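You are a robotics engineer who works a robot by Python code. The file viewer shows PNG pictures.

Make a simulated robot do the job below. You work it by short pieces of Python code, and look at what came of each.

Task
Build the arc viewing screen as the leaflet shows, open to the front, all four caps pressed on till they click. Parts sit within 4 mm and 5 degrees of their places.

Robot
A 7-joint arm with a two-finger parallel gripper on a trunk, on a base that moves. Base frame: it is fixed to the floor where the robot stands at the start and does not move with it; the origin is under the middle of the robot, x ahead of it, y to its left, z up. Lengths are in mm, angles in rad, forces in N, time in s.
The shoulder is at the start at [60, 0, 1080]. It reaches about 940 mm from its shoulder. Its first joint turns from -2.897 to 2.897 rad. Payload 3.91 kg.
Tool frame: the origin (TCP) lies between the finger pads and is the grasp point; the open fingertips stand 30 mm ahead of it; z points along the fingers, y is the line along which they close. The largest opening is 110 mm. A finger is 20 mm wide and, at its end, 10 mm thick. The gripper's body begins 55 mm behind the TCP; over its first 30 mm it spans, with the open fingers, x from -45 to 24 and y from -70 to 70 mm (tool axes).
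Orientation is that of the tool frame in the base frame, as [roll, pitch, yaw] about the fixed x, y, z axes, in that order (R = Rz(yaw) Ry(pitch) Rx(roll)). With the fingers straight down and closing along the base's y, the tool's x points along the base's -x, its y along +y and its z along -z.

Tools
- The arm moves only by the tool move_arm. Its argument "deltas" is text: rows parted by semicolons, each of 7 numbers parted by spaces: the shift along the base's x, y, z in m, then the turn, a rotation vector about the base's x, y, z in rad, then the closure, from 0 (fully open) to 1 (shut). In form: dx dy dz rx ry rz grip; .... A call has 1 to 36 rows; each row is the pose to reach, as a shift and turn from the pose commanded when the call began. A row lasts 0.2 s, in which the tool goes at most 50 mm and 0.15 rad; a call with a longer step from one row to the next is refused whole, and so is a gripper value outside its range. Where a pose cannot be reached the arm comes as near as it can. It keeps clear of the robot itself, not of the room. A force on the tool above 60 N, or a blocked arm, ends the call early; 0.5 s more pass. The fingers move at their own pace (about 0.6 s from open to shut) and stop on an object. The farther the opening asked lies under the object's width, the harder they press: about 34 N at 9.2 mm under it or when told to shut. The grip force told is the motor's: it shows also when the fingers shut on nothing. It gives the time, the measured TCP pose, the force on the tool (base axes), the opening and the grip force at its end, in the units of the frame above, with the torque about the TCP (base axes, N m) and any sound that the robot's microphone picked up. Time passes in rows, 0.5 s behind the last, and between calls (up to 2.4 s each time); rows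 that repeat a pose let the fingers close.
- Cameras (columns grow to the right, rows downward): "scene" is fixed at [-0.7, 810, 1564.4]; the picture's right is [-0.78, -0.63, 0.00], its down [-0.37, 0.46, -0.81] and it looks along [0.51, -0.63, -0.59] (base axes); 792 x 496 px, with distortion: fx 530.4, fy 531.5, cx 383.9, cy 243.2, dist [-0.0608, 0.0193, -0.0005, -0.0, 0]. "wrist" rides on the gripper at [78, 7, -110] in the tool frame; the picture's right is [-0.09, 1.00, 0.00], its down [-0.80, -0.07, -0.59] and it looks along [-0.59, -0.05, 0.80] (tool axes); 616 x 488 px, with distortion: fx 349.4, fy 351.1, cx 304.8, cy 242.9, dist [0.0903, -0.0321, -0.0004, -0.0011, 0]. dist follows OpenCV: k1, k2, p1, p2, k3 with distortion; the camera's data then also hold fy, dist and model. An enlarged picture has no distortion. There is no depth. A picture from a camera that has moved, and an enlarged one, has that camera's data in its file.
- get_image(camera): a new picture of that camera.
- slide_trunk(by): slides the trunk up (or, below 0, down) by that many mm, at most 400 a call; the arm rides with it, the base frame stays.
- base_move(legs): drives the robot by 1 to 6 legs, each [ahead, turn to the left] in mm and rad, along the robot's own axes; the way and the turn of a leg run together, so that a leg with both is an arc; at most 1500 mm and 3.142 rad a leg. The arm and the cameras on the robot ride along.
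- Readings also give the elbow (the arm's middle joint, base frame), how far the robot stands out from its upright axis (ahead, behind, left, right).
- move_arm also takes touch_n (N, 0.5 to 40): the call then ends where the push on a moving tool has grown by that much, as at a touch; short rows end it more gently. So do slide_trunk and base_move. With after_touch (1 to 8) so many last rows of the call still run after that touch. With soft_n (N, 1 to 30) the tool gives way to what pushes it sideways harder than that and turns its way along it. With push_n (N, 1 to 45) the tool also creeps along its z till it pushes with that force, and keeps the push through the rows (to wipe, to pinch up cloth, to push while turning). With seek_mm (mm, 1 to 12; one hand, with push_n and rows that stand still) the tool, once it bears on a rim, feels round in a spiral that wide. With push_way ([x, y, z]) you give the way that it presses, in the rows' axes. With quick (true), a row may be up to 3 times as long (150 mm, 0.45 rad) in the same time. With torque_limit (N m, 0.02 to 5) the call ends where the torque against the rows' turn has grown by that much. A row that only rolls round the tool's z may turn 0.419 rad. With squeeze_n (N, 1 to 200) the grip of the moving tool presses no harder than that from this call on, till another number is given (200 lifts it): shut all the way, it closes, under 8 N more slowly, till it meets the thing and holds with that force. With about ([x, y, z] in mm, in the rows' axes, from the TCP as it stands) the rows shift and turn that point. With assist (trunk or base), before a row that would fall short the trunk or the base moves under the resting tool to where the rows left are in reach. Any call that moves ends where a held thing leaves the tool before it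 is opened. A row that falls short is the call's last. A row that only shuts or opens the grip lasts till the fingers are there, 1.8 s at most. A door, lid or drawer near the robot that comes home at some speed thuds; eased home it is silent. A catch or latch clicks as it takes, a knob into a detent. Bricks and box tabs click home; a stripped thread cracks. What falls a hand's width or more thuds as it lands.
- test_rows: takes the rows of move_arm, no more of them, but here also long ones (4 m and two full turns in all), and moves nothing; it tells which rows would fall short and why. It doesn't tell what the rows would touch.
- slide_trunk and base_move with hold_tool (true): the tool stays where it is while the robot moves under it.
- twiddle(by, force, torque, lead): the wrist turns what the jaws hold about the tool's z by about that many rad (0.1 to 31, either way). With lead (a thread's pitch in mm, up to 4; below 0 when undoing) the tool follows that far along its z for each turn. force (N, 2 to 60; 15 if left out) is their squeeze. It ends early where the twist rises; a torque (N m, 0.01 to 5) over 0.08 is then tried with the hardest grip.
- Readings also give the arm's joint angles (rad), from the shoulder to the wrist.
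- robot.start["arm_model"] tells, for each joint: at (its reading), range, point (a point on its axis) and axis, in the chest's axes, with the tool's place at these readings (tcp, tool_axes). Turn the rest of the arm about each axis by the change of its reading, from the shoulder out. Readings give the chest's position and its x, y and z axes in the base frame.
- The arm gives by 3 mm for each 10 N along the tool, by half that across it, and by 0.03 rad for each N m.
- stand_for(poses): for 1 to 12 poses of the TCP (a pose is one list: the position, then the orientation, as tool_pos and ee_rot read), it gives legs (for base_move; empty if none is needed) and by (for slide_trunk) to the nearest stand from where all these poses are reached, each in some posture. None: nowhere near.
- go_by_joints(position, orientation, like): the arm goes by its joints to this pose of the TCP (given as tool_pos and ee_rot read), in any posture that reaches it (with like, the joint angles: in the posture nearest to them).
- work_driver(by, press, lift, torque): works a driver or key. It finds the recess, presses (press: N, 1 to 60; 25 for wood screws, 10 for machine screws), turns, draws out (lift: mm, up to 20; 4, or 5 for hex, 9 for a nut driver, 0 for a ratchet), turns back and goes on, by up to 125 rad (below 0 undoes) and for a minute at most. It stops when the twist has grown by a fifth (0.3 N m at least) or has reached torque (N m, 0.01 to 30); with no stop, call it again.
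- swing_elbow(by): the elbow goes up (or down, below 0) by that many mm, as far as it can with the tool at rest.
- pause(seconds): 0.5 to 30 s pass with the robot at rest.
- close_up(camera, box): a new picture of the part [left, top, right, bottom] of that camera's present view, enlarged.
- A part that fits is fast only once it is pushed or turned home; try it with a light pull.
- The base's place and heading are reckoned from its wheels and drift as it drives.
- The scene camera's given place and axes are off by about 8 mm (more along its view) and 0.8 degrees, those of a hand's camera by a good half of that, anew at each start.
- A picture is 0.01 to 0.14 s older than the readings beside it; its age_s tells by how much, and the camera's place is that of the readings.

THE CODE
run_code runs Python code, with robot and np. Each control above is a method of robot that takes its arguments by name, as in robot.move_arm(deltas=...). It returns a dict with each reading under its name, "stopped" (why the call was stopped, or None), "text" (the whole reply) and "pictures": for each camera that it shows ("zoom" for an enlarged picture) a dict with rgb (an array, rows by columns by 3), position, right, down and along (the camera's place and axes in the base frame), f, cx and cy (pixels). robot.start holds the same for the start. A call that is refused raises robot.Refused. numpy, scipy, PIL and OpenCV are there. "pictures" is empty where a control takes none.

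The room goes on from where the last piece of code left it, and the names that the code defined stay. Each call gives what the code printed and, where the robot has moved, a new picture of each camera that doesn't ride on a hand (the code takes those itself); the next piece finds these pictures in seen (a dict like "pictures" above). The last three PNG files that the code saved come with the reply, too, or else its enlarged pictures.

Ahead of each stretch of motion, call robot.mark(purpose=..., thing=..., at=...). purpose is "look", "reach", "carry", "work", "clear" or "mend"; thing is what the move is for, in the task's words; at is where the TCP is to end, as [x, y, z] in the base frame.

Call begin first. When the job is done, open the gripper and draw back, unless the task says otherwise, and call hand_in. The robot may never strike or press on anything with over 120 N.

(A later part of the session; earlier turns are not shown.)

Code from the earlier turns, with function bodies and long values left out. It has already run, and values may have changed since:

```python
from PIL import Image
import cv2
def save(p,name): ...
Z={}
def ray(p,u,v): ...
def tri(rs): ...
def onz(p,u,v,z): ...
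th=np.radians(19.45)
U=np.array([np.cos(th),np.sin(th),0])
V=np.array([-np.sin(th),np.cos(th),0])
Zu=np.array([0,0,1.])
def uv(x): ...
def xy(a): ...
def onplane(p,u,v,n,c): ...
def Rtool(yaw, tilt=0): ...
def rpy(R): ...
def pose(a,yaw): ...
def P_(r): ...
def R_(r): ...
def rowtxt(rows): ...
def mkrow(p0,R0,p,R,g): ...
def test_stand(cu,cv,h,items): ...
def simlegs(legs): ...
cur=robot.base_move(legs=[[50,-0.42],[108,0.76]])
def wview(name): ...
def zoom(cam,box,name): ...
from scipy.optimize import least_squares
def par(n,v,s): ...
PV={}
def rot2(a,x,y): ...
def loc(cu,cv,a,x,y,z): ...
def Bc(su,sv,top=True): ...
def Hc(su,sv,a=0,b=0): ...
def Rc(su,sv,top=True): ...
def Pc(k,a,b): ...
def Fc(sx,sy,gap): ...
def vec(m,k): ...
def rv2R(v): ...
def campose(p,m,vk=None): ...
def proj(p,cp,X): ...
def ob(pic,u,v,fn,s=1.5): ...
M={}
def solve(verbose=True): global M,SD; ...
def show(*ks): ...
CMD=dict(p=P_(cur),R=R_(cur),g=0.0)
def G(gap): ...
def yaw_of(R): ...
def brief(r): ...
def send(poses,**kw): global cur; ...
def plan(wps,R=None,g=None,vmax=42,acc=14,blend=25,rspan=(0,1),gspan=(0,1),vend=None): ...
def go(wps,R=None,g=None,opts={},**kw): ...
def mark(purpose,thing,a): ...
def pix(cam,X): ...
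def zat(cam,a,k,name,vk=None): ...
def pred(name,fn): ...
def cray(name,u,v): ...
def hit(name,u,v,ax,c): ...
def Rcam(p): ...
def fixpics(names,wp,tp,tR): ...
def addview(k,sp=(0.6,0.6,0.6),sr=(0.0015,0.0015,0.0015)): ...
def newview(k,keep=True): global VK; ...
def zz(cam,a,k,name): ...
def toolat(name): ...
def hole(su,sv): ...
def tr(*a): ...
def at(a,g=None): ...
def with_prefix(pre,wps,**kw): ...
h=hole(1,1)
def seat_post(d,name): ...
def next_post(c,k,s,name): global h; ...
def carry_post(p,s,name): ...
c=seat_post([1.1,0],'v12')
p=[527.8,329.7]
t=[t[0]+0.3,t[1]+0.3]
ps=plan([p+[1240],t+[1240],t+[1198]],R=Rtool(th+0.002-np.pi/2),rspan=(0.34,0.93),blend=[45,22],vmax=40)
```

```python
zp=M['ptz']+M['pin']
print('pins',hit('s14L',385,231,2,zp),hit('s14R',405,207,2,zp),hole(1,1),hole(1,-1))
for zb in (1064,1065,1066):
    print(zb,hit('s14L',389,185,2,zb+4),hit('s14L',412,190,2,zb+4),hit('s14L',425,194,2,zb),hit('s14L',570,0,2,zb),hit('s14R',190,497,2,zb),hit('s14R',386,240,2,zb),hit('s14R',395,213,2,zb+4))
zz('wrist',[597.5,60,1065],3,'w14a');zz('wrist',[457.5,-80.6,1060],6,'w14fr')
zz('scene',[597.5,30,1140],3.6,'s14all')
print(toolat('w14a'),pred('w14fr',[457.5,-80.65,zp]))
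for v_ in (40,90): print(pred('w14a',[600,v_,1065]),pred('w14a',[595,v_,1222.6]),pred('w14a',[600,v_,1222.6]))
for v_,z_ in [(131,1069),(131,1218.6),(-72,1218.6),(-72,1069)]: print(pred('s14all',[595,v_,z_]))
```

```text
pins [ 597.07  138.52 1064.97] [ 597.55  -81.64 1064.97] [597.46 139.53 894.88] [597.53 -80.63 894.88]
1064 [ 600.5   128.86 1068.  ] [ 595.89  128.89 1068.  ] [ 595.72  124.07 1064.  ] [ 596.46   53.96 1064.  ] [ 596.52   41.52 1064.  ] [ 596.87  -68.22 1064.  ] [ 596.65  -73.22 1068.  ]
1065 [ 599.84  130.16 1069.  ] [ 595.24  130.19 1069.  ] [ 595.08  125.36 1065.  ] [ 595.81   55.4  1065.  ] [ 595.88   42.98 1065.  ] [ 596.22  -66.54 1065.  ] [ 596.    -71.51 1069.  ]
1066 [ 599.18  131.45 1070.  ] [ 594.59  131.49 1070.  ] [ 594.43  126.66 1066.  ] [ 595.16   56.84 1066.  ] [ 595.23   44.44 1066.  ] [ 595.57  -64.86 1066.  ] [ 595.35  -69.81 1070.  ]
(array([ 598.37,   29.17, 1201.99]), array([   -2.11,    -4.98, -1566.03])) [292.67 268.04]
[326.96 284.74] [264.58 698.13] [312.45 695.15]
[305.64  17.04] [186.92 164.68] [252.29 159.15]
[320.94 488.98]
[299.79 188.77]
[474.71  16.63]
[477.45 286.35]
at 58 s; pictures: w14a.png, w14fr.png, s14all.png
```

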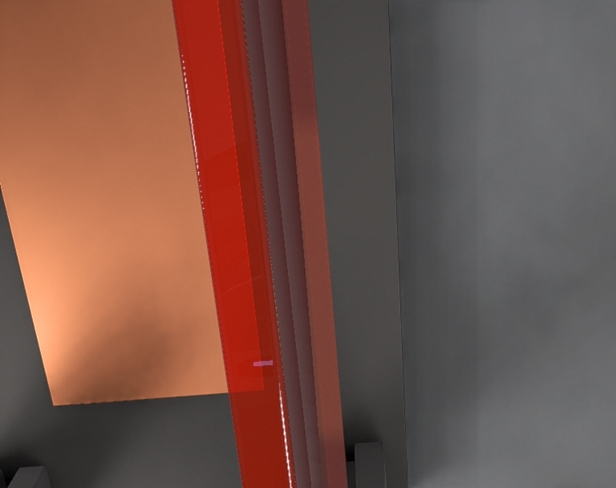

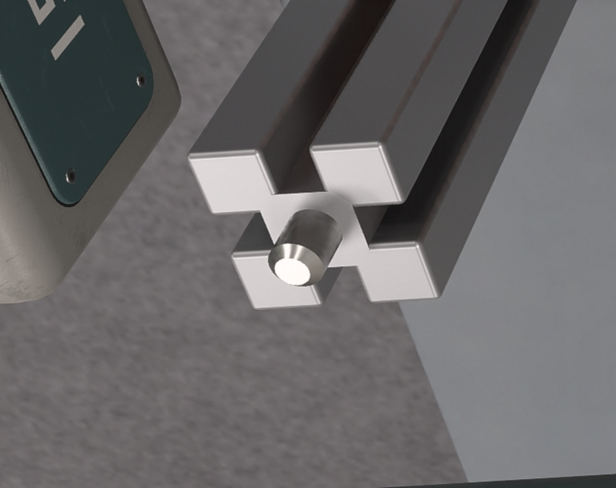

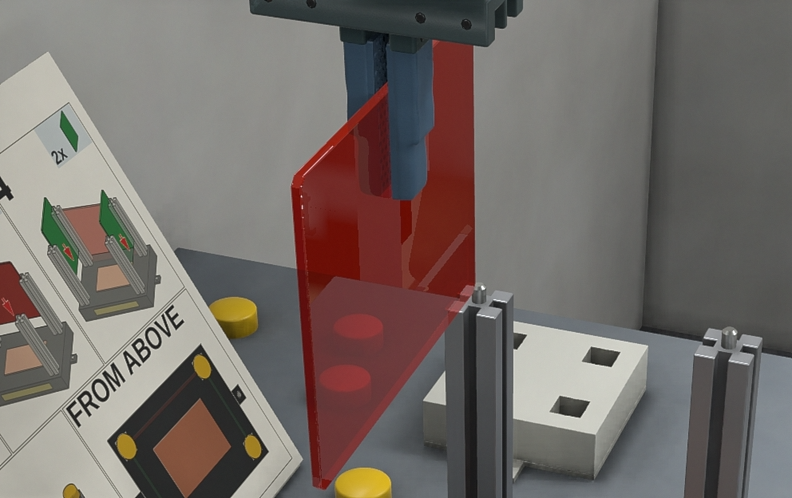

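```python
c=uv(CMD['p'])+[-0.7,-0.3,0]
Rr=Rtool(th-np.pi/2)
mark('work','red panel',[c[0],c[1],1032])
send([(xy([c[0],c[1],z_]),Rr,1.0) for z_ in np.linspace(1198,1029.5,35)],touch_n=12)
newview('v15')
zz('scene',[560,30,1000],3.2,'s15')
```

```text
t 65.5 uv [ 596.87   28.26 1031.9 ] err [-0.22 -1.19  2.4 ] rot err mrad [ 2.   -2.59  3.73] yaw-th -1.5671 F [-0.18  0.38  4.4 ] T [ 0.7  -0.    0.06] gap 4.9 33.9 stop None chest [154.9, -13.8, 1081.5]
   > joints allow a turn about the tool's z of: [1.222, -5.934]
v15 cam-derived minus cmd [-2.16 -0.47  3.18] [ 2.64 -1.35  1.43]
at 65 s; pictures: scene, v15.png, s15.png
```

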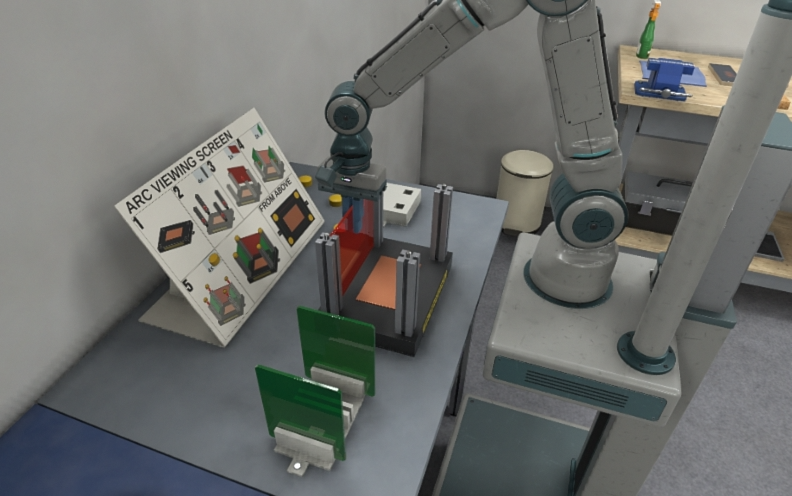

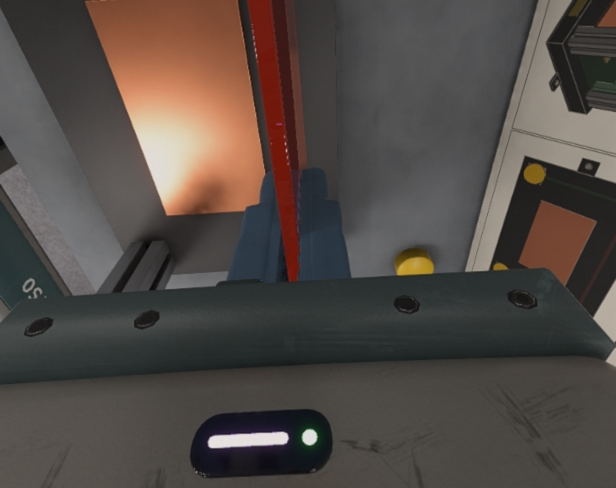

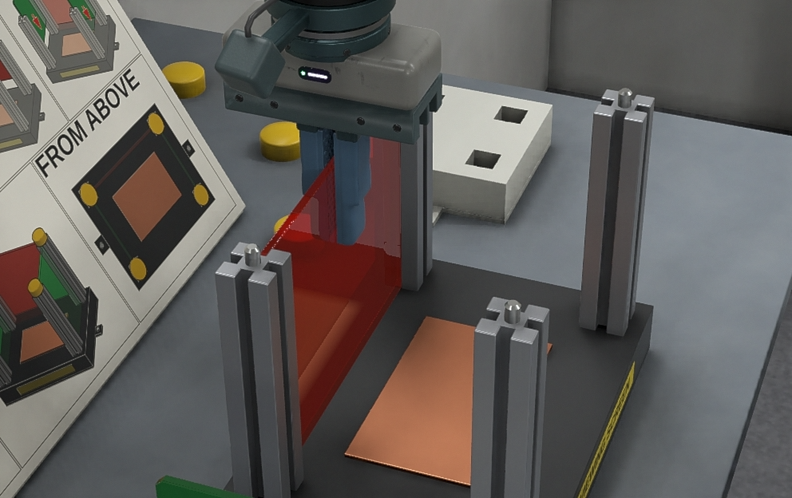

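```python
def fetch_green(c,zrel,vp,sv,name,turn):
    p=[527.8,vp]
    mark('clear','red panel' if turn else 'green panel',[c[0],c[1],zrel])
    send([at([c[0],c[1],zrel],G(28))])
    mark('reach','green panel',p+[1003])
    ps=plan([[c[0],c[1],1140],p+[1140],p+[1003]],R=Rtool(th+0.002),rspan=(0.16,0.80),blend=42)
    ps.append((ps[-1][0],ps[-1][1],1.0));send(ps)
    assert 3<cur['finger_gap']<7 and not cur['stopped']
    newview(name+'g',False);zz('wrist',[480,vp,1010],2.5,name+'gw')
    t=(hole(1,sv)+hole(-1,sv))/2;t=[t[0]+0.2,t[1]+0.2];print(t)
    mark('carry','green panel',t+[1032])
    go([p+[1240],t+[1240],t+[1202]],blend=[45,22],vmax=38)
    newview(name)
    zz('wrist',[470,t[1],1058],5,name+'w');zz('scene',t+[1060],4.5,name+'s')
    print(toolat(name+'w'))
    for n in 'ws':
        print('pins',[pred(name+n,list(hole(su,sv)[:2])+[zp]) for su in (-1,1)])
        print('panel',[pred(name+n,[527.5+du,t[1]-0.2+2.4,1064.5+dz]) for du,dz in [(-61.5,4),(-57.5,0),(57.5,0),(61.5,4)]])
fetch_green(c,1032,269.9,-1,'v16',True)
```

```text
t 66.1 uv [ 596.47   28.62 1031.2 ] err [-0.62 -0.83 -0.8 ] rot err mrad [ 0.   -0.59  3.74] yaw-th -1.5671 F [ 0.24 -0.51 -0.3 ] T [ 0.01 -0.03  0.  ] gap 28.0 0.2 stop None chest [155.2, -13.7, 1081.3]
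   > joints allow a turn about the tool's z of: [1.222, -5.934]
t 71.0 uv [ 527.56  270.15 1002.1 ] err [-0.24  0.25 -0.9 ] rot err mrad [-2.59 -2.   -3.88] yaw-th -0.0019 F [-0.43  0.89  0.1 ] T [ 0.07 -0.    0.  ] gap 4.5 34.1 stop None chest [155.5, -14.5, 1079.1]
   > joints allow a turn about the tool's z of: [3.142, -4.712]
v16g cam-derived minus cmd [-0.67  0.36 -0.6 ] [-5.51  0.53 -1.09]
[np.float64(527.722585586451), np.float64(-80.45402171156772)]
t 75.2 uv [ 527.88  -79.72 1201.9 ] err [ 0.16  0.73 -0.1 ] rot err mrad [-2.59 -1.   -1.88] yaw-th 0.0001 F [-0.01 -0.32 -1.9 ] T [ 0.01 -0.03  0.02] gap 4.5 34.1 stop None chest [155.5, -14.6, 1079.1]
   > joints allow a turn about the tool's z of: [3.142, -2.967]
v16 cam-derived minus cmd [-0.86  0.27 -0.14] [-0.34 -0.73 -1.32]
(array([ 527.37,  -79.96, 1201.88]), array([-1.47, -0.86,  0.4 ]))
pins [array([292.98, -63.15]), array([ 387.72, 1004.95])]
panel [array([320.71,  25.94]), array([325.04,  64.21]), array([396.75, 932.9 ]), array([398.78, 967.97])]
pins [array([556.31, 267.48]), array([242.04, 212.13])]
panel [array([535.64, 259.35]), array([525.74, 266.08]), array([267.33, 220.4 ]), array([258.58, 210.65])]
at 75 s; pictures: scene, v16.png, v16w.png, v16s.png
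```

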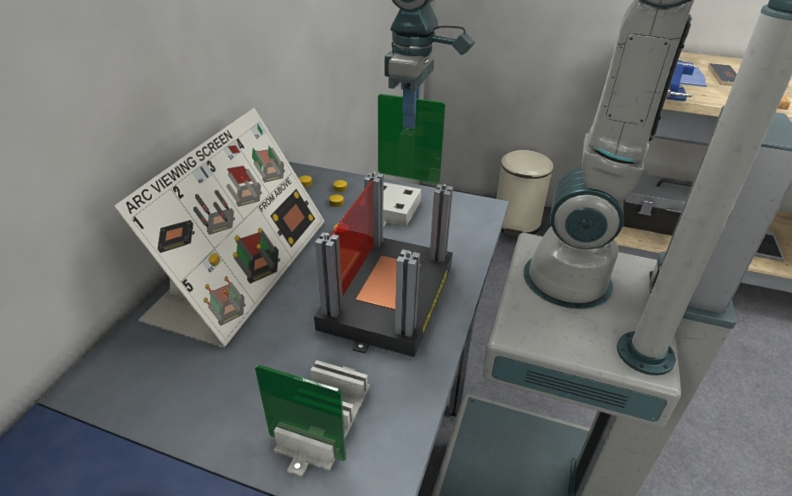

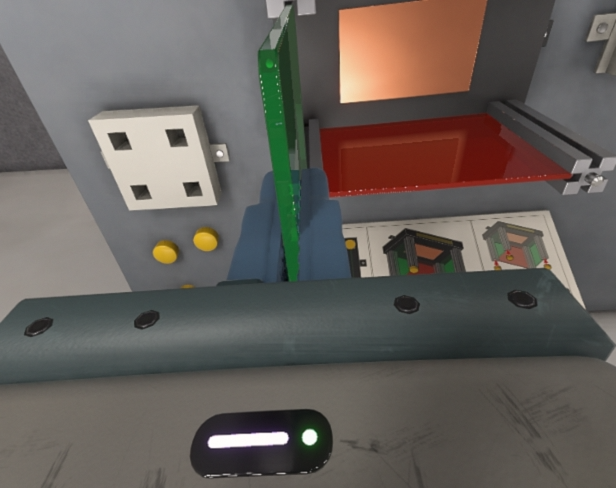

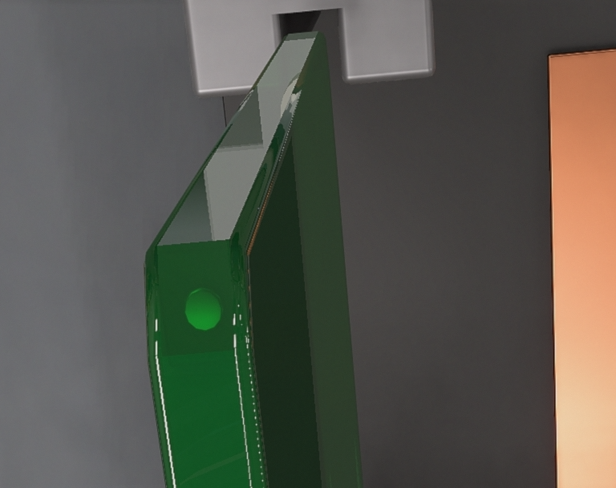

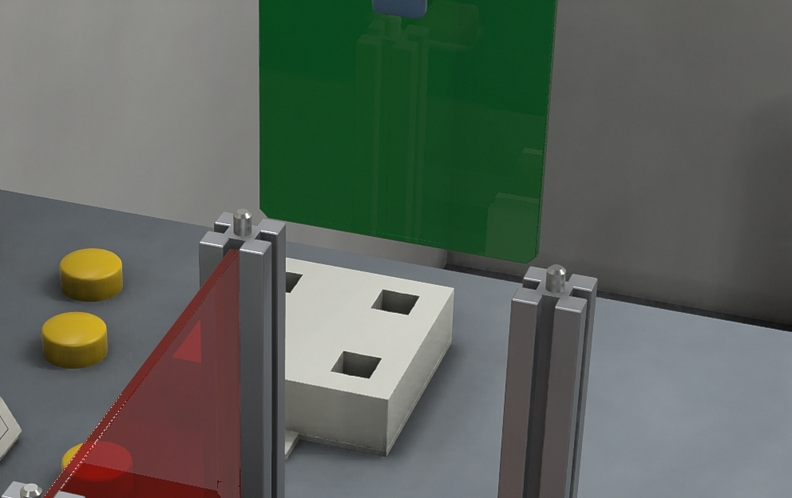

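```python
def seat_green(d,name):
    c=uv(CMD['p'])+[d[0],d[1],0]
    mark('work','green panel',[c[0],c[1],1032])
    send([at([c[0],c[1],z_]) for z_ in np.linspace(1198,1029.5,35)],touch_n=12)
    newview(name)
    zz('scene',[528,30,1000],3.2,name+'s')
    return c
c=seat_green([0.3,-0.3],'v17')
```

```text
t 82.5 uv [ 528.59  -80.4  1032.2 ] err [0.57 0.35 2.7 ] rot err mrad [-2.59 -1.   -1.88] yaw-th 0.0001 F [0.13 0.38 7.9 ] T [-0.    0.12 -0.01] gap 4.5 33.9 stop None chest [155.2, -14.7, 1079.3]
   > joints allow a turn about the tool's z of: [2.967, -2.967]
v17 cam-derived minus cmd [ 0.19 -0.25  2.5 ] [ 0.7   1.22 -0.7 ]
at 83 s; pictures: scene, v17.png, v17s.png
```

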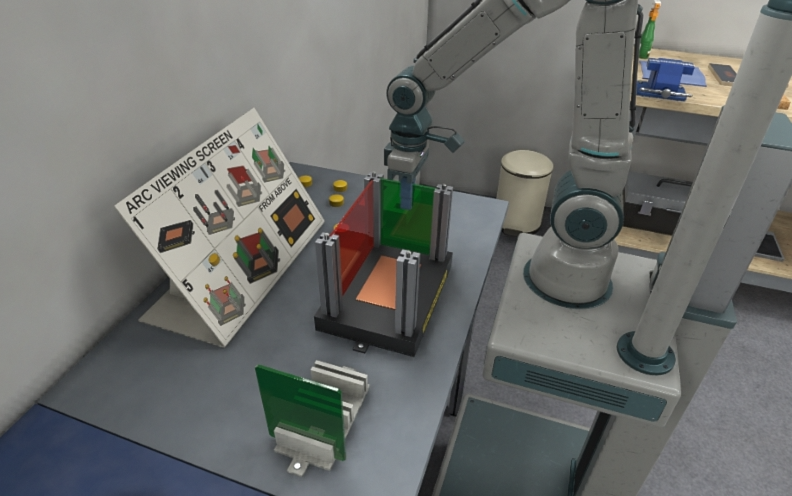

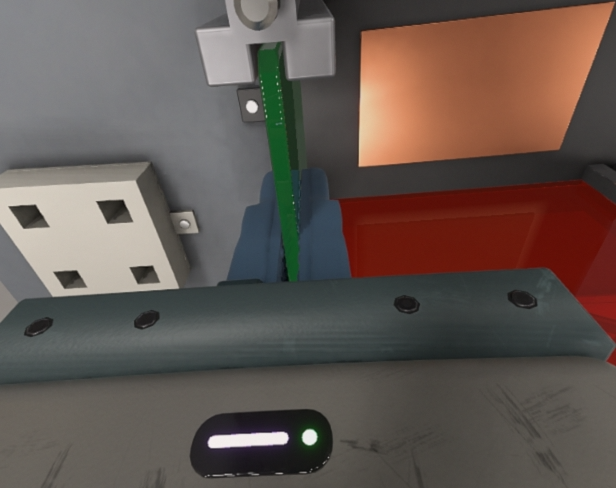

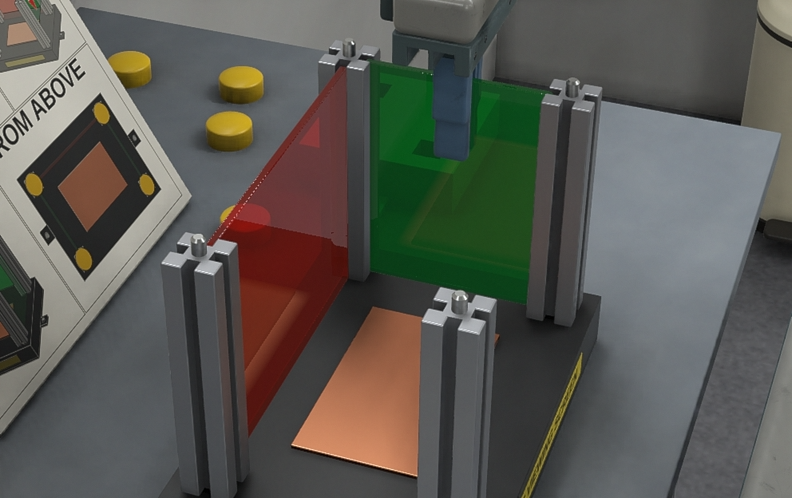

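```python
print(hit('w13g2',366,170,2,1022.4),hit('w13g2',274,178,2,1022.4),hit('w13g1',24,278,2,1022.4),hit('w13g1',108,272,2,1022.4))
fetch_green(c,1032,389.3,1,'v18',False)
```

```text
[ 471.09  391.6  1022.4 ] [ 471.08  386.69 1022.4 ] [ 470.78  267.25 1022.4 ] [ 470.87  272.37 1022.4 ]
t 83.3 uv [ 527.96  -80.39 1031.7 ] err [-0.06  0.36 -0.3 ] rot err mrad [-2.59 -1.   -1.88] yaw-th 0.0001 F [-0.09  0.35  0.1 ] T [ 0.04 -0.   -0.01] gap 27.9 0.0 stop None chest [155.7, -14.6, 1079.1]
   > joints allow a turn about the tool's z of: [2.967, -2.967]
t 88.2 uv [ 528.31  389.4  1001.1 ] err [ 0.51  0.1  -1.9 ] rot err mrad [ 1.59 -3.   -2.87] yaw-th -0.0009 F [-0.23  1.46 -0.3 ] T [ 0.12 -0.01 -0.03] gap 4.4 34.2 stop None chest [155.6, -14.4, 1079.1]
   > joints allow a turn about the tool's z of: [2.793, -4.712]
v18g cam-derived minus cmd [-0.14 -0.37 -0.85] [ 0.87  0.5  -2.19]
[np.float64(527.6500996156748), np.float64(139.70827769422343)]
t 91.9 uv [ 527.28  138.42 1200.9 ] err [-0.37 -1.29 -1.1 ] rot err mrad [-2.59 -2.   -0.88] yaw-th 0.0011 F [-0.3   0.95 -1.  ] T [ 0.04 -0.   -0.01] gap 4.6 34.0 stop None chest [155.6, -14.5, 1079.1]
   > joints allow a turn about the tool's z of: [2.443, -3.491]
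v18 cam-derived minus cmd [-0.17 -0.95 -0.95] [-1.04  0.77 -1.6 ]
(array([ 527.38,  138.59, 1200.97]), array([-1.81, -0.61,  0.76]))
pins [array([297.57, -64.73]), array([ 388.04, 1007.14])]
panel [array([325.29,  25.5 ]), array([329.25,  63.94]), array([397.43, 935.32]), array([399.48, 970.5 ])]
pins [array([587.27, 278.18]), array([217.74, 198.67])]
panel [array([561.79, 268.92]), array([550.54, 275.79]), array([246.66, 210.13]), array([235.85, 198.86])]
at 92 s; pictures: scene, v18.png, v18w.png, v18s.png
```

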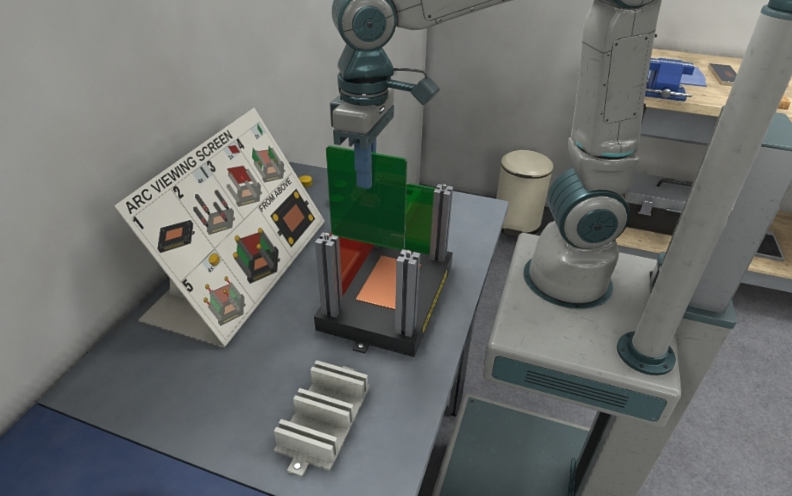

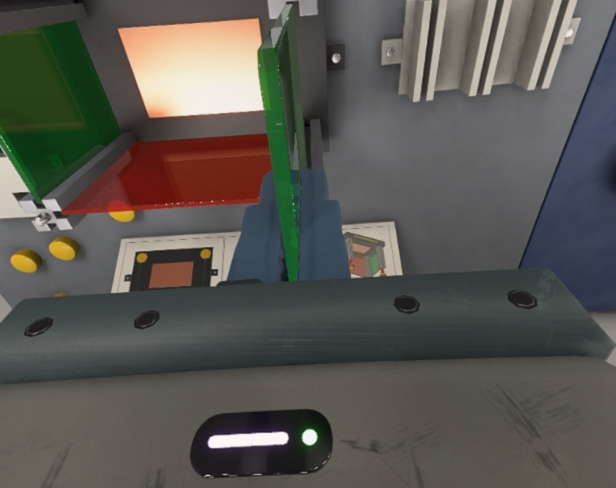

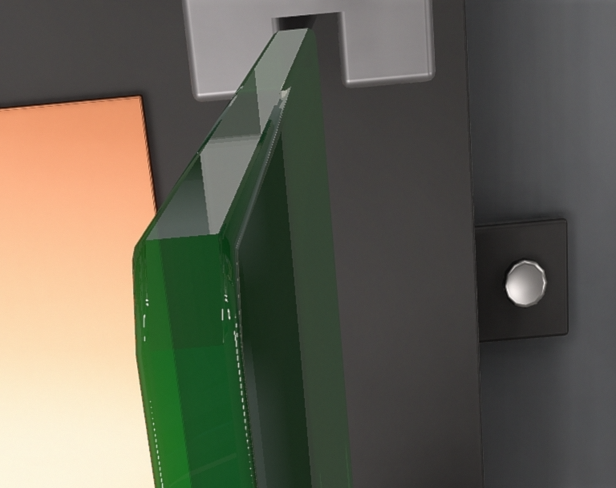

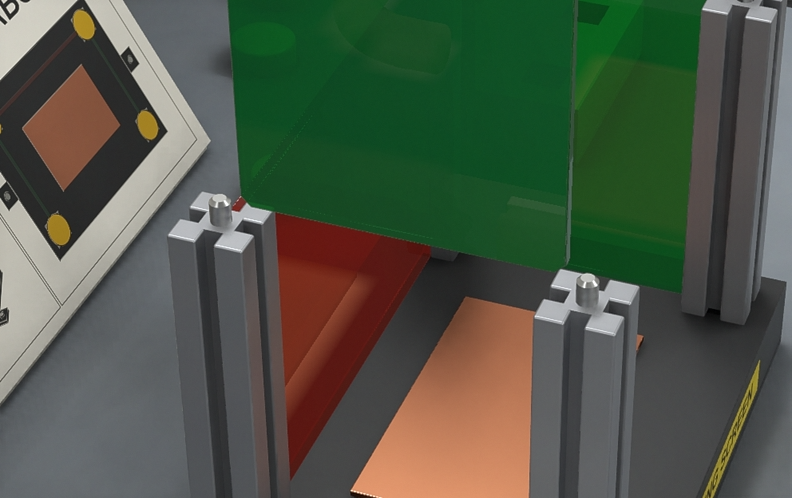

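```python
c=seat_green([0.9,0.7],'v19')
ims=[np.asarray(Z[n]['rgb']).astype(np.uint8) for n in ['w6c1','w6c4','w9c2','w11c1','w11c2','w11c3','w11c4','w11c23']]
Image.fromarray(np.vstack([np.hstack(ims[:4]),np.hstack(ims[4:])])[::2,::2]).save('capsheet.png')
```

```text
t 99.2 uv [ 528.91  139.12 1032.3 ] err [ 0.36 -1.29  2.8 ] rot err mrad [-2.59 -2.   -0.88] yaw-th 0.0011 F [-0.29 -2.34  7.4 ] T [-0.08  0.09  0.02] gap 4.6 33.8 stop None chest [155.3, -15.0, 1079.3]
   > joints allow a turn about the tool's z of: [2.443, -4.712]
v19 cam-derived minus cmd [-0.72 -1.24  1.8 ] [-1.39 -1.19 -0.68]
at 99 s; pictures: scene, v19.png, v19s.png, capsheet.png
```

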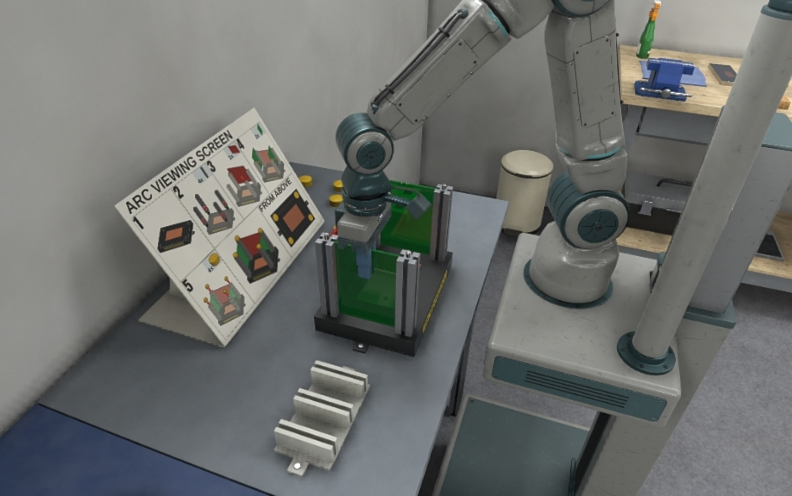

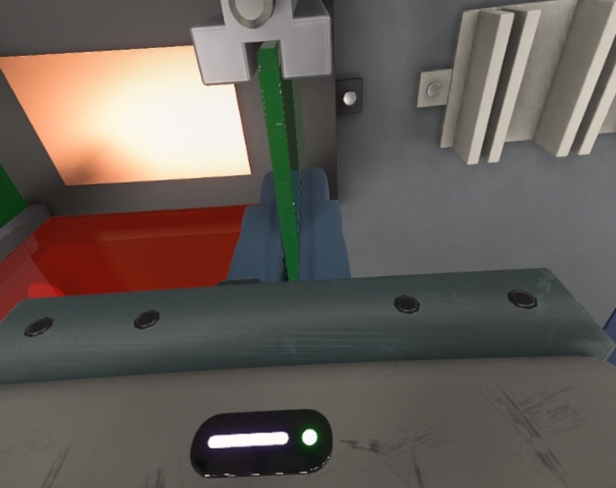

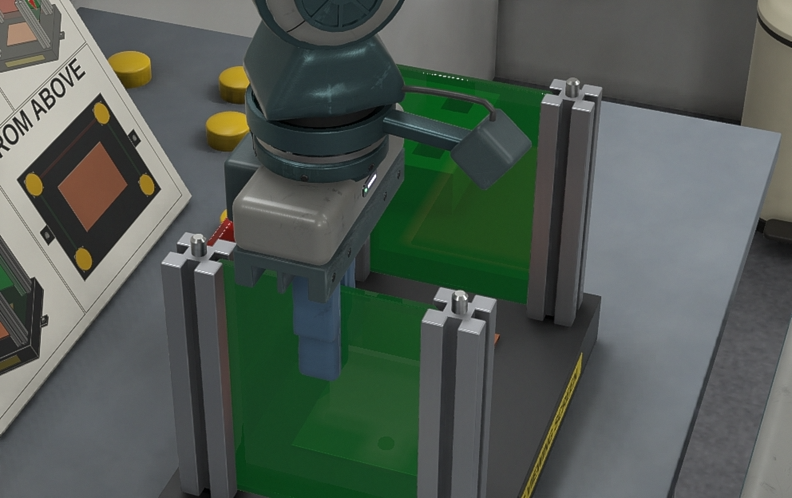

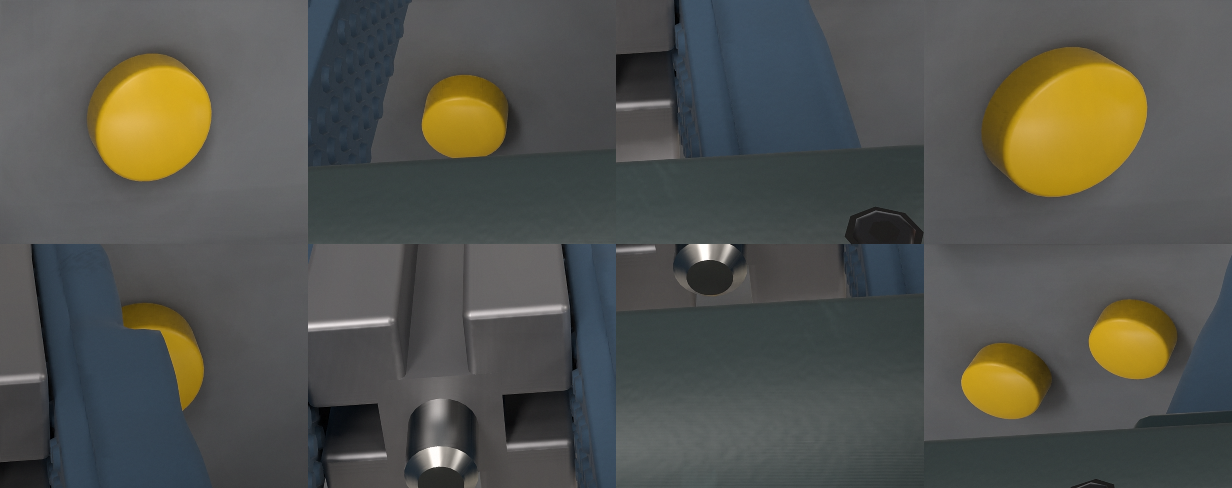

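```python
from scipy import ndimage as ndi
def ymask(name,near):
    im=np.asarray(Z[name]['rgb']).astype(float);R_1,G_1,B_1=im[...,0],im[...,1],im[...,2]
    m=(B_1<0.55*G_1)&(R_1>G_1)&(G_1>0.55*R_1)&(R_1>45)
    m=ndi.binary_fill_holes(ndi.binary_opening(m,iterations=1));lab,n=ndi.label(m)
    best=min([i for i in range(1,n+1) if (lab==i).sum()>500],key=lambda i:np.linalg.norm(np.array(ndi.center_of_mass(lab==i))[::-1]-near))
    cont=max(cv2.findContours((lab==best).astype(np.uint8),cv2.RETR_EXTERNAL,cv2.CHAIN_APPROX_NONE)[0],key=len)
    return cont[:,0].astype(float)
ang=np.linspace(0,2*np.pi,120,endpoint=False)
def cappts(u,v,z0,r,hh,rr=1.5):
    prof=[(r-0.3,0),(r,0.4)]+[(r-rr+rr*np.cos(a),hh-rr+rr*np.sin(a)) for a in np.linspace(0,np.pi/2,4)]
    A=np.vstack([np.column_stack([u+q*np.cos(ang),v+q*np.sin(ang),np.full(len(ang),z0+z_)]) for q,z_ in prof])
    return A@np.array([U,V,Zu])
def capres(name,cont,par_,degs):
    D=np.array([np.cos(np.radians(degs)),np.sin(np.radians(degs))])
    cp=campose(Z[name],M,PV.get(name));return (proj(Z[name],cp,cappts(*par_))@D).max(0)-((cont@D).max(0)+0.3)
ALL=np.arange(0,360,15)
init=dict(c1=[698,-134],c2=[761,-247],c3=[781,-316],c4=[877,-310])
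use=dict(c1=[('caps',ALL),('w6c1',ALL),('w11c1',ALL),('s14L',ALL)],c2=[('caps',ALL),('w11c23',ALL)],c3=[('caps',ALL),('w11c23',ALL)],c4=[('caps',np.arange(-135,76,15)),('w6c4',np.arange(-225,46,15))])
CAP={}
for k in init:
    cs_=[(n,ymask(n,pred(n,init[k]+[868])),d) for n,d in use[k]]
    s=least_squares(lambda x:np.concatenate([capres(n,ct,x,d) for n,ct,d in cs_]),init[k]+[860,18,16],diff_step=1e-4);print(k,s.x,np.std(s.fun))
    for n,ct,d in cs_:
        s1=least_squares(lambda x:capres(n,ct,[x[0],x[1],859.7,18,16],d),init[k],diff_step=1e-4);print('   ',n,s1.x,np.std(s1.fun),np.mean(s1.fun))
    CAP[k]=s.x
a=hit('leaf',409,489,2,860);b=hit('leaf',606,242,2,860);print(a,b,hit('leaf',466,17,1,b[1]))
zz('scene',[450,150,1140],6,'camlook')
```

```text
c1 [ 699.12 -136.16  859.24   17.82   15.68] 1.6345571981714209
    caps [ 699.11 -135.53] 0.41265761085701946 0.8398893057785249
    w6c1 [ 698.91 -135.92] 0.9960099257752214 1.6073769408040735
    w11c1 [ 698.82 -136.81] 1.0254305744183696 1.8915466870103528
    s14L [ 699.   -135.84] 1.1175145042453458 1.4456422347515019
c2 [ 762.35 -251.    858.2    17.85   15.74] 1.3856849486823495
    caps [ 762.13 -249.31] 0.3655255296027888 0.9157574532644036
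    w11c23 [ 760.75 -249.97] 0.41740949008486955 1.1452899562184815
c3 [ 782.22 -320.08  858.15   17.84   15.7 ] 1.3543078923296075
    caps [ 781.97 -318.29] 0.25085995959875573 0.8820914678076516
    w11c23 [ 780.45 -318.58] 0.35456357832671126 1.2625813538069912
c4 [ 878.24 -309.52  859.05   17.65   16.44] 1.1709868550339435
    caps [ 878.89 -309.16] 0.5431165839531613 0.42611039908292586
    w6c4 [ 877.73 -309.4 ] 0.6863357072631454 1.0203172164408854
[755.05 256.7  860.  ] [ 756.23 -166.24  860.  ] [ 906.6  -166.24 1123.13]
at 99 s; pictures: camlook.png
```

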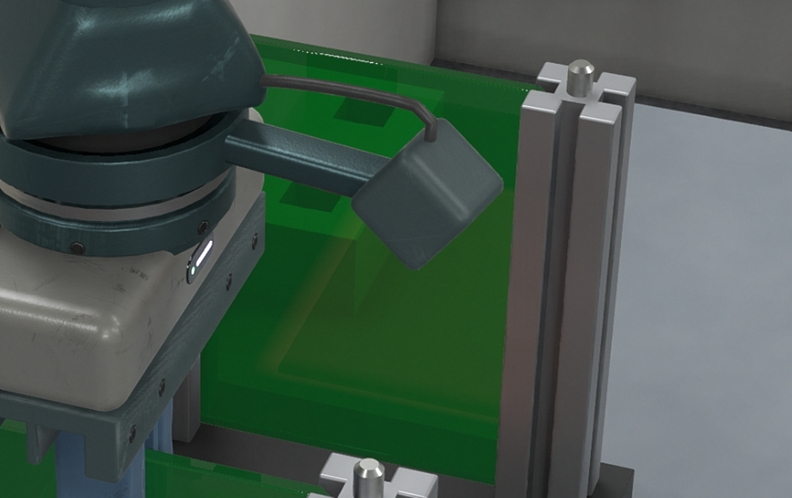

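```python
CP=dict(c1=[699.2,-135.9],c2=[761.5,-249.5],c3=[781.2,-318.3],c4=[878.2,-309.1])
mark('clear','green panel',[c[0],c[1],1032])
send([at([c[0],c[1]-0.5,1032],G(30))])
p=CP['c1']
mark('reach','cap',p+[892.5])
go([[c[0],c[1]-0.5,1135],p+[1135],p+[893]],R=Rtool(th+0.42),g=G(54),rspan=(0.15,0.55),gspan=(0.15,0.5),blend=42,acc=12)
newview('v20')
zz('wrist',p+[868],4,'w20')
print(toolat('w20'))
```

```text
t 100.2 uv [ 529.44  138.83 1031.3 ] err [ 0.89 -1.08 -0.7 ] rot err mrad [-2.59 -2.   -0.88] yaw-th 0.0011 F [0.16 0.16 0.2 ] T [-0.03  0.01 -0.03] gap 30.1 0.1 stop None chest [155.5, -14.7, 1079.1]
   > joints allow a turn about the tool's z of: [2.443, -4.712]
t 104.3 uv [ 697.93 -135.75  892.6 ] err [-1.27  0.15 -0.4 ] rot err mrad [-2.17  3.41  1.13] yaw-th 0.4211 F [0.2  0.57 0.  ] T [-0.04  0.01 -0.02] gap 52.3 0.0 stop None chest [155.7, -14.7, 1078.9]
   > joints allow a turn about the tool's z of: [4.363, -3.316]
v20 cam-derived minus cmd [-2.44 -0.81 -0.02] [-2.53  6.14  4.89]
(array([ 697.34, -136.23,  892.79]), array([ -1.32,   5.2 , 423.01]))
at 104 s; pictures: scene, v20.png, w20.png
```

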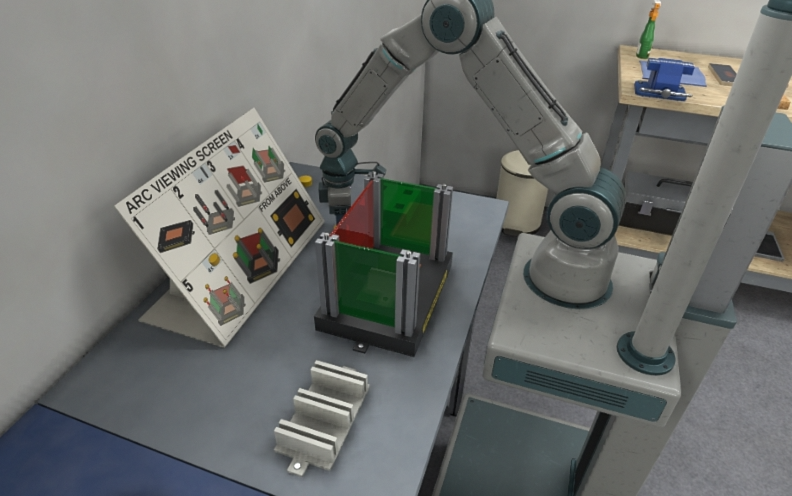

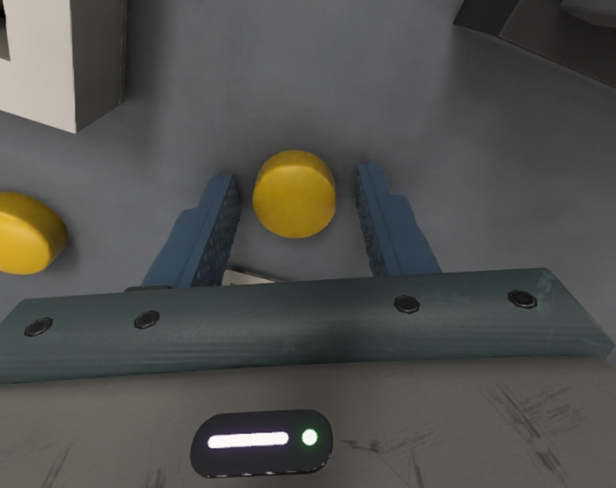

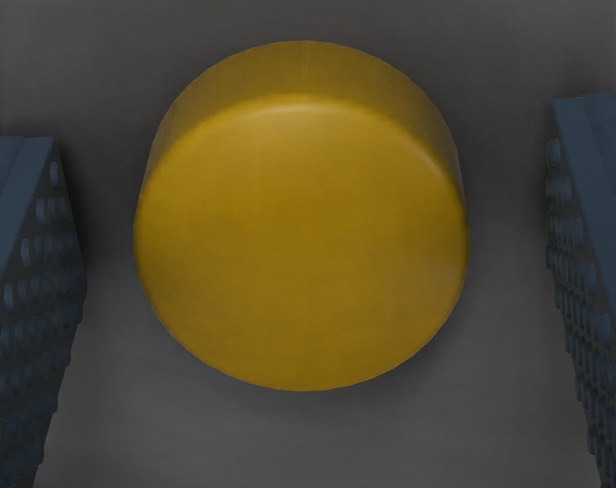

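```python
def fitcap(name,x0,degs=ALL,zfix=None,r=17.85):
    ct=ymask(name,pred(name,[x0[0],x0[1],x0[2]+8]))
    if zfix is None: s=least_squares(lambda x:capres(name,ct,[x[0],x[1],x[2],r,15.8],degs),x0,diff_step=1e-4);x=s.x
    else: s=least_squares(lambda x:capres(name,ct,[x[0],x[1],zfix,r,15.8],degs),x0[:2],diff_step=1e-4);x=np.r_[s.x,zfix]
    T=campose(Z[name],M,PV.get(name))[2];it=T[1].T@(xy(x)-T[0])
    print(name,'cap',x,'in tool',it,'minus tcp',x-uv(T[0]),'res',round(np.mean(s.fun),2),round(np.std(s.fun),2));return x,it
fitcap('w20',p+[859.5]);fitcap('w20',p+[859.5],r=18);fitcap('w20',p+[859.5],zfix=859.5);
```

```text
w20 cap [ 698.55 -136.58  858.41] in tool [-1.14 -0.81 34.38] minus tcp [  1.21  -0.35 -34.38] res 0.02 1.28
w20 cap [ 699.1  -136.42  857.39] in tool [-1.71 -0.89 35.4 ] minus tcp [  1.75  -0.2  -35.4 ] res 0.02 1.32
w20 cap [ 698.02 -136.73  859.5 ] in tool [-0.59 -0.73 33.29] minus tcp [  0.67  -0.5  -33.29] res 1.38 1.27
at 104 s; pictures: none, as the robot has not moved
```

```python
def take_cap(d,s,name,via=None):
    global h
    q=uv(CMD['p'])+d
    mark('reach','cap',q)
    send([at(q,G(46)),at(q,1.0)])
    assert 32<cur['finger_gap']<38
    h=hole(*s)
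    mark('carry','cap',[h[0],h[1],1087])
    go((via or [[q[0],q[1],1145]])+[[h[0],h[1],1140],[h[0],h[1],1103]],R=Rtool(th),rspan=(0.4,0.9),blend=40,acc=13)
    newview(name)
    zz('wrist',[h[0]-5,h[1],1070],3.6,name+'w');zz('scene',[h[0],h[1],1068],9,name+'s')
    print(toolat(name+'w'))
    x,it=fitcap(name+'w',[h[0],h[1],1070])
    print('post front corners',pred(name+'w',[h[0]-14.68,h[1]-14.68,M['ptz']]),pred(name+'w',[h[0]-14.68,h[1]+14.68,M['ptz']]),h)
    return x,it
x,it=take_cap([1.2,-0.3,-2],(-1,1),'v21')
```

```text
t 105.3 uv [ 699.59 -136.76  891.9 ] err [-0.81 -0.56  0.9 ] rot err mrad [ 0.78 -0.75  1.13] yaw-th 0.4211 F [-0.59  0.74  2.8 ] T [ 0.01  0.05 -0.01] gap 34.8 33.9 stop None chest [155.4, -14.8, 1079.0]
   > joints allow a turn about the tool's z of: [4.363, -3.316]
t 109.5 uv [ 457.37  139.57 1100.6 ] err [-0.07  0.08 -2.4 ] rot err mrad [-0.59 -3.    2.13] yaw-th 0.0021 F [-0.23 -0.66 -0.1 ] T [ 0.01 -0.    0.02] gap 34.8 34.0 stop None chest [155.6, -14.5, 1079.0]
   > joints allow a turn about the tool's z of: [2.269, -3.665]
v21 cam-derived minus cmd [-0.16 -0.06 -1.36] [-0.77 -1.77  3.53]
(array([ 457.33,  139.5 , 1101.12]), array([-0.68, -2.38,  2.83]))
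v21w cap [ 457.12  139.43 1068.5 ] in tool [ 0.29 -0.04 32.62] minus tcp [ -0.21  -0.06 -32.62] res 0.01 1.62
post front corners [189.15 129.13] [417.37 112.14] [457.44 139.49 894.88]
at 110 s; pictures: scene, v21.png, v21w.png, v21s.png
```

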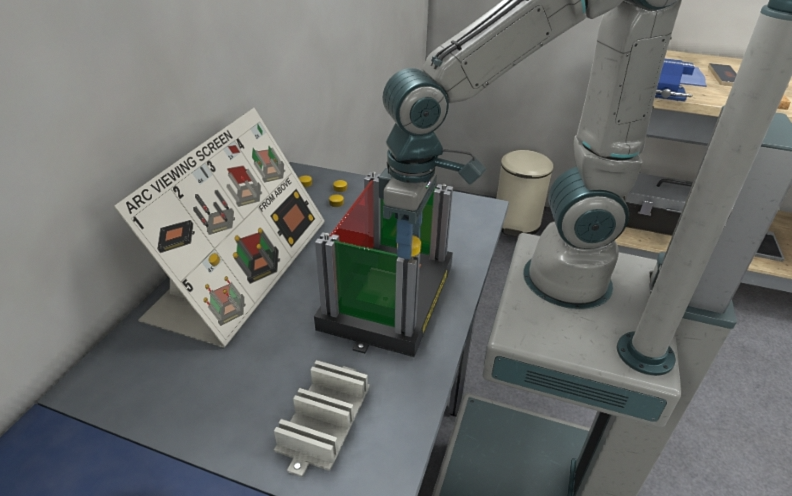

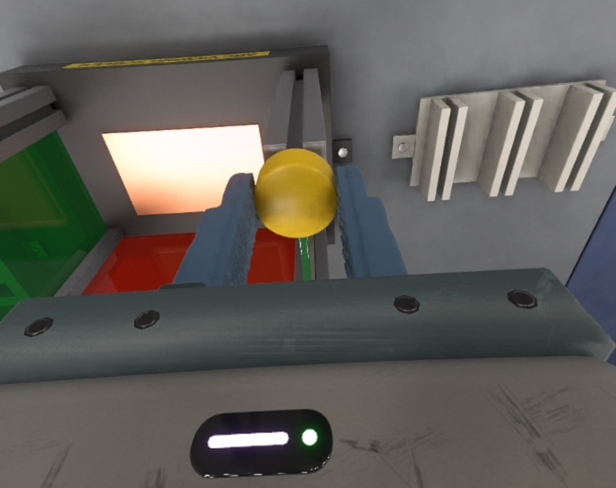

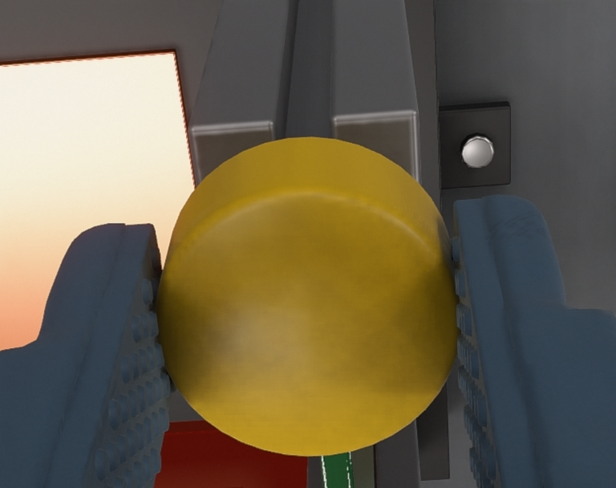

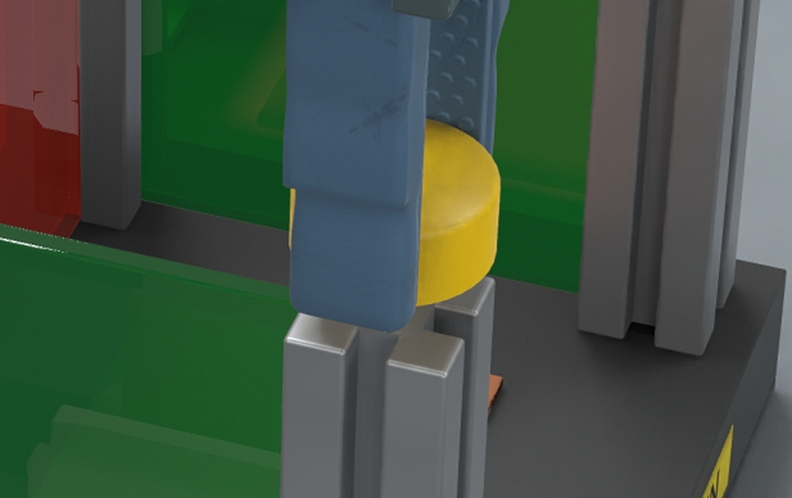

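```python
cp=campose(Z['v21s'],M,PV['v21s']);pp=proj(Z['v21s'],cp,cappts(*x,17.85,15.8));print(pp.min(0),pp.max(0),[pred('v21s',[h[0]+a*14.68,h[1]+b*14.68,M['ptz']]) for a,b in [(-1,1),(1,1),(-1,-1)]])
c=uv(CMD['p'])
mark('work','cap',[c[0],c[1],1087])
send([at([c[0],c[1],z_]) for z_ in (1100,1097,1094,1091,1088,1085,1082)],touch_n=35)
newview('v22',False)
zz('wrist',[h[0]-5,h[1],1058],3.6,'v22w');zz('scene',[h[0],h[1],1068],9,'v22s');fitcap('v22w',[h[0],h[1],1056]);
```

```text
[291.21 116.49] [500.05 308.23] [array([444.97, 376.33]), array([283.7 , 340.61]), array([493.46, 279.16])]
t 111.2 uv [ 457.58  140.45 1087.8 ] err [0.14 0.96 5.8 ] rot err mrad [-0.59 -7.    2.12] yaw-th 0.0021 F [ 0.46 -0.8  19.9 ] T [-0.06  0.05  0.  ] gap 34.8 34.1 stop None chest [154.9, -14.5, 1080.6]
   > joints allow a turn about the tool's z of: [2.269, -3.665]
   > heard: snap
v22 cam-derived minus cmd [-0.31  0.08  6.39] [-1.02 -4.86  4.79]
v22w cap [ 457.31  139.94 1055.36] in tool [ 0.23 -0.04 32.73] minus tcp [ -0.04  -0.07 -32.73] res 0.01 1.56
at 111 s; pictures: scene, v22w.png, v22s.png
```

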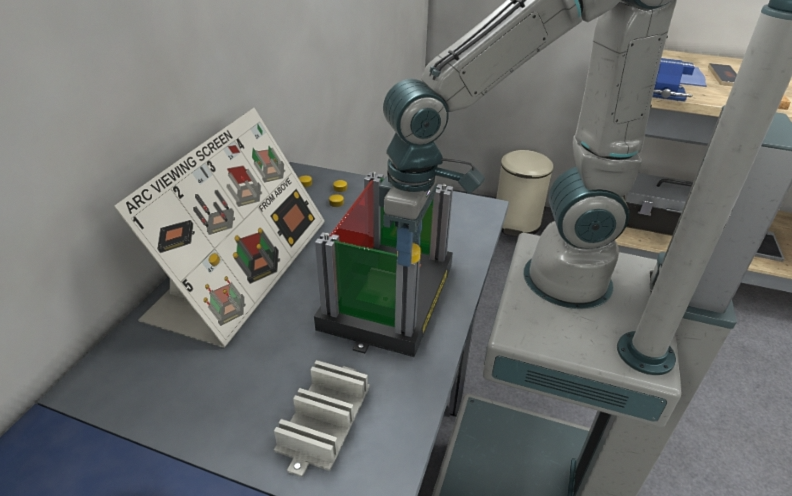

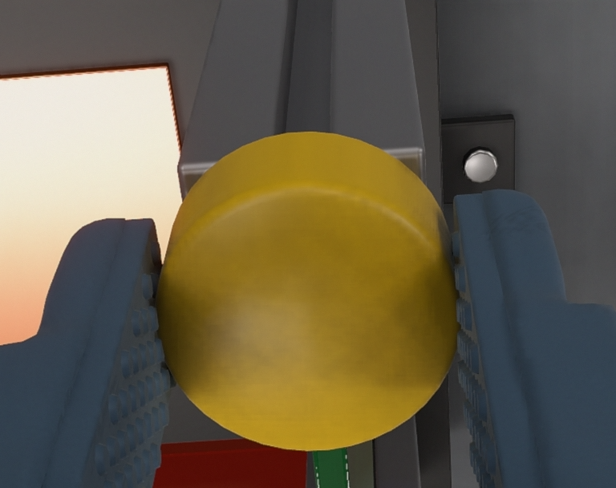

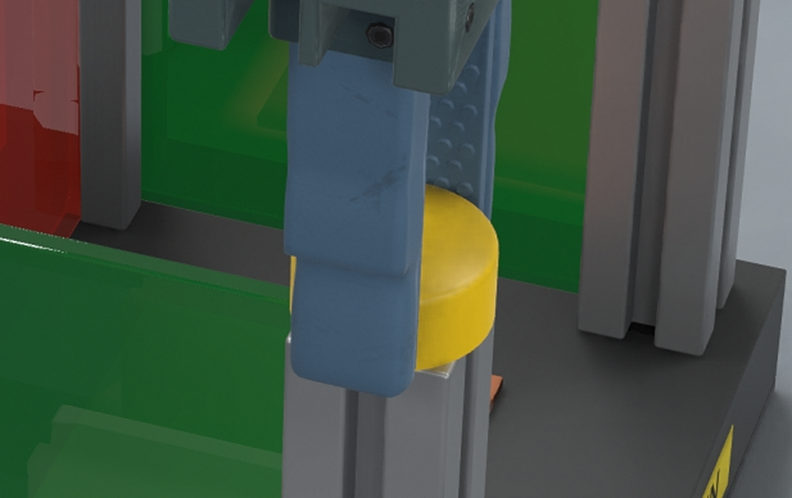

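```python
def pull_check(name,zup):
    a=dict(robot.close_up(camera='wrist',box=[230,110,370,221])['pictures']['zoom'])
    mark('work','cap',[c[0],c[1],zup])
    send([at([c[0],c[1],zup-4]),at([c[0],c[1],zup])])
    b=dict(robot.close_up(camera='wrist',box=[230,110,370,221])['pictures']['zoom'])
    newview(name,False);zz('scene',[h[0],h[1],1068],9,name+'s')
    Image.fromarray(np.hstack([a['rgb'],b['rgb']]).astype(np.uint8)).save(name+'cmp.png')
pull_check('v23',1091)
```

```text
t 112.0 uv [ 457.29  140.23 1089.5 ] err [-0.15  0.75 -1.5 ] rot err mrad [-2.58 -6.01  4.12] yaw-th 0.0041 F [ 0.89  0.11 -1.7 ] T [ 0.   -0.11 -0.03] gap 34.8 34.0 stop None chest [156.3, -13.9, 1079.6]
   > joints allow a turn about the tool's z of: [2.269, -3.665]
v23 cam-derived minus cmd [-1.69  0.56 -1.88] [ 0.47 -4.09  5.74]
at 112 s; pictures: scene, v23s.png, v23cmp.png
```

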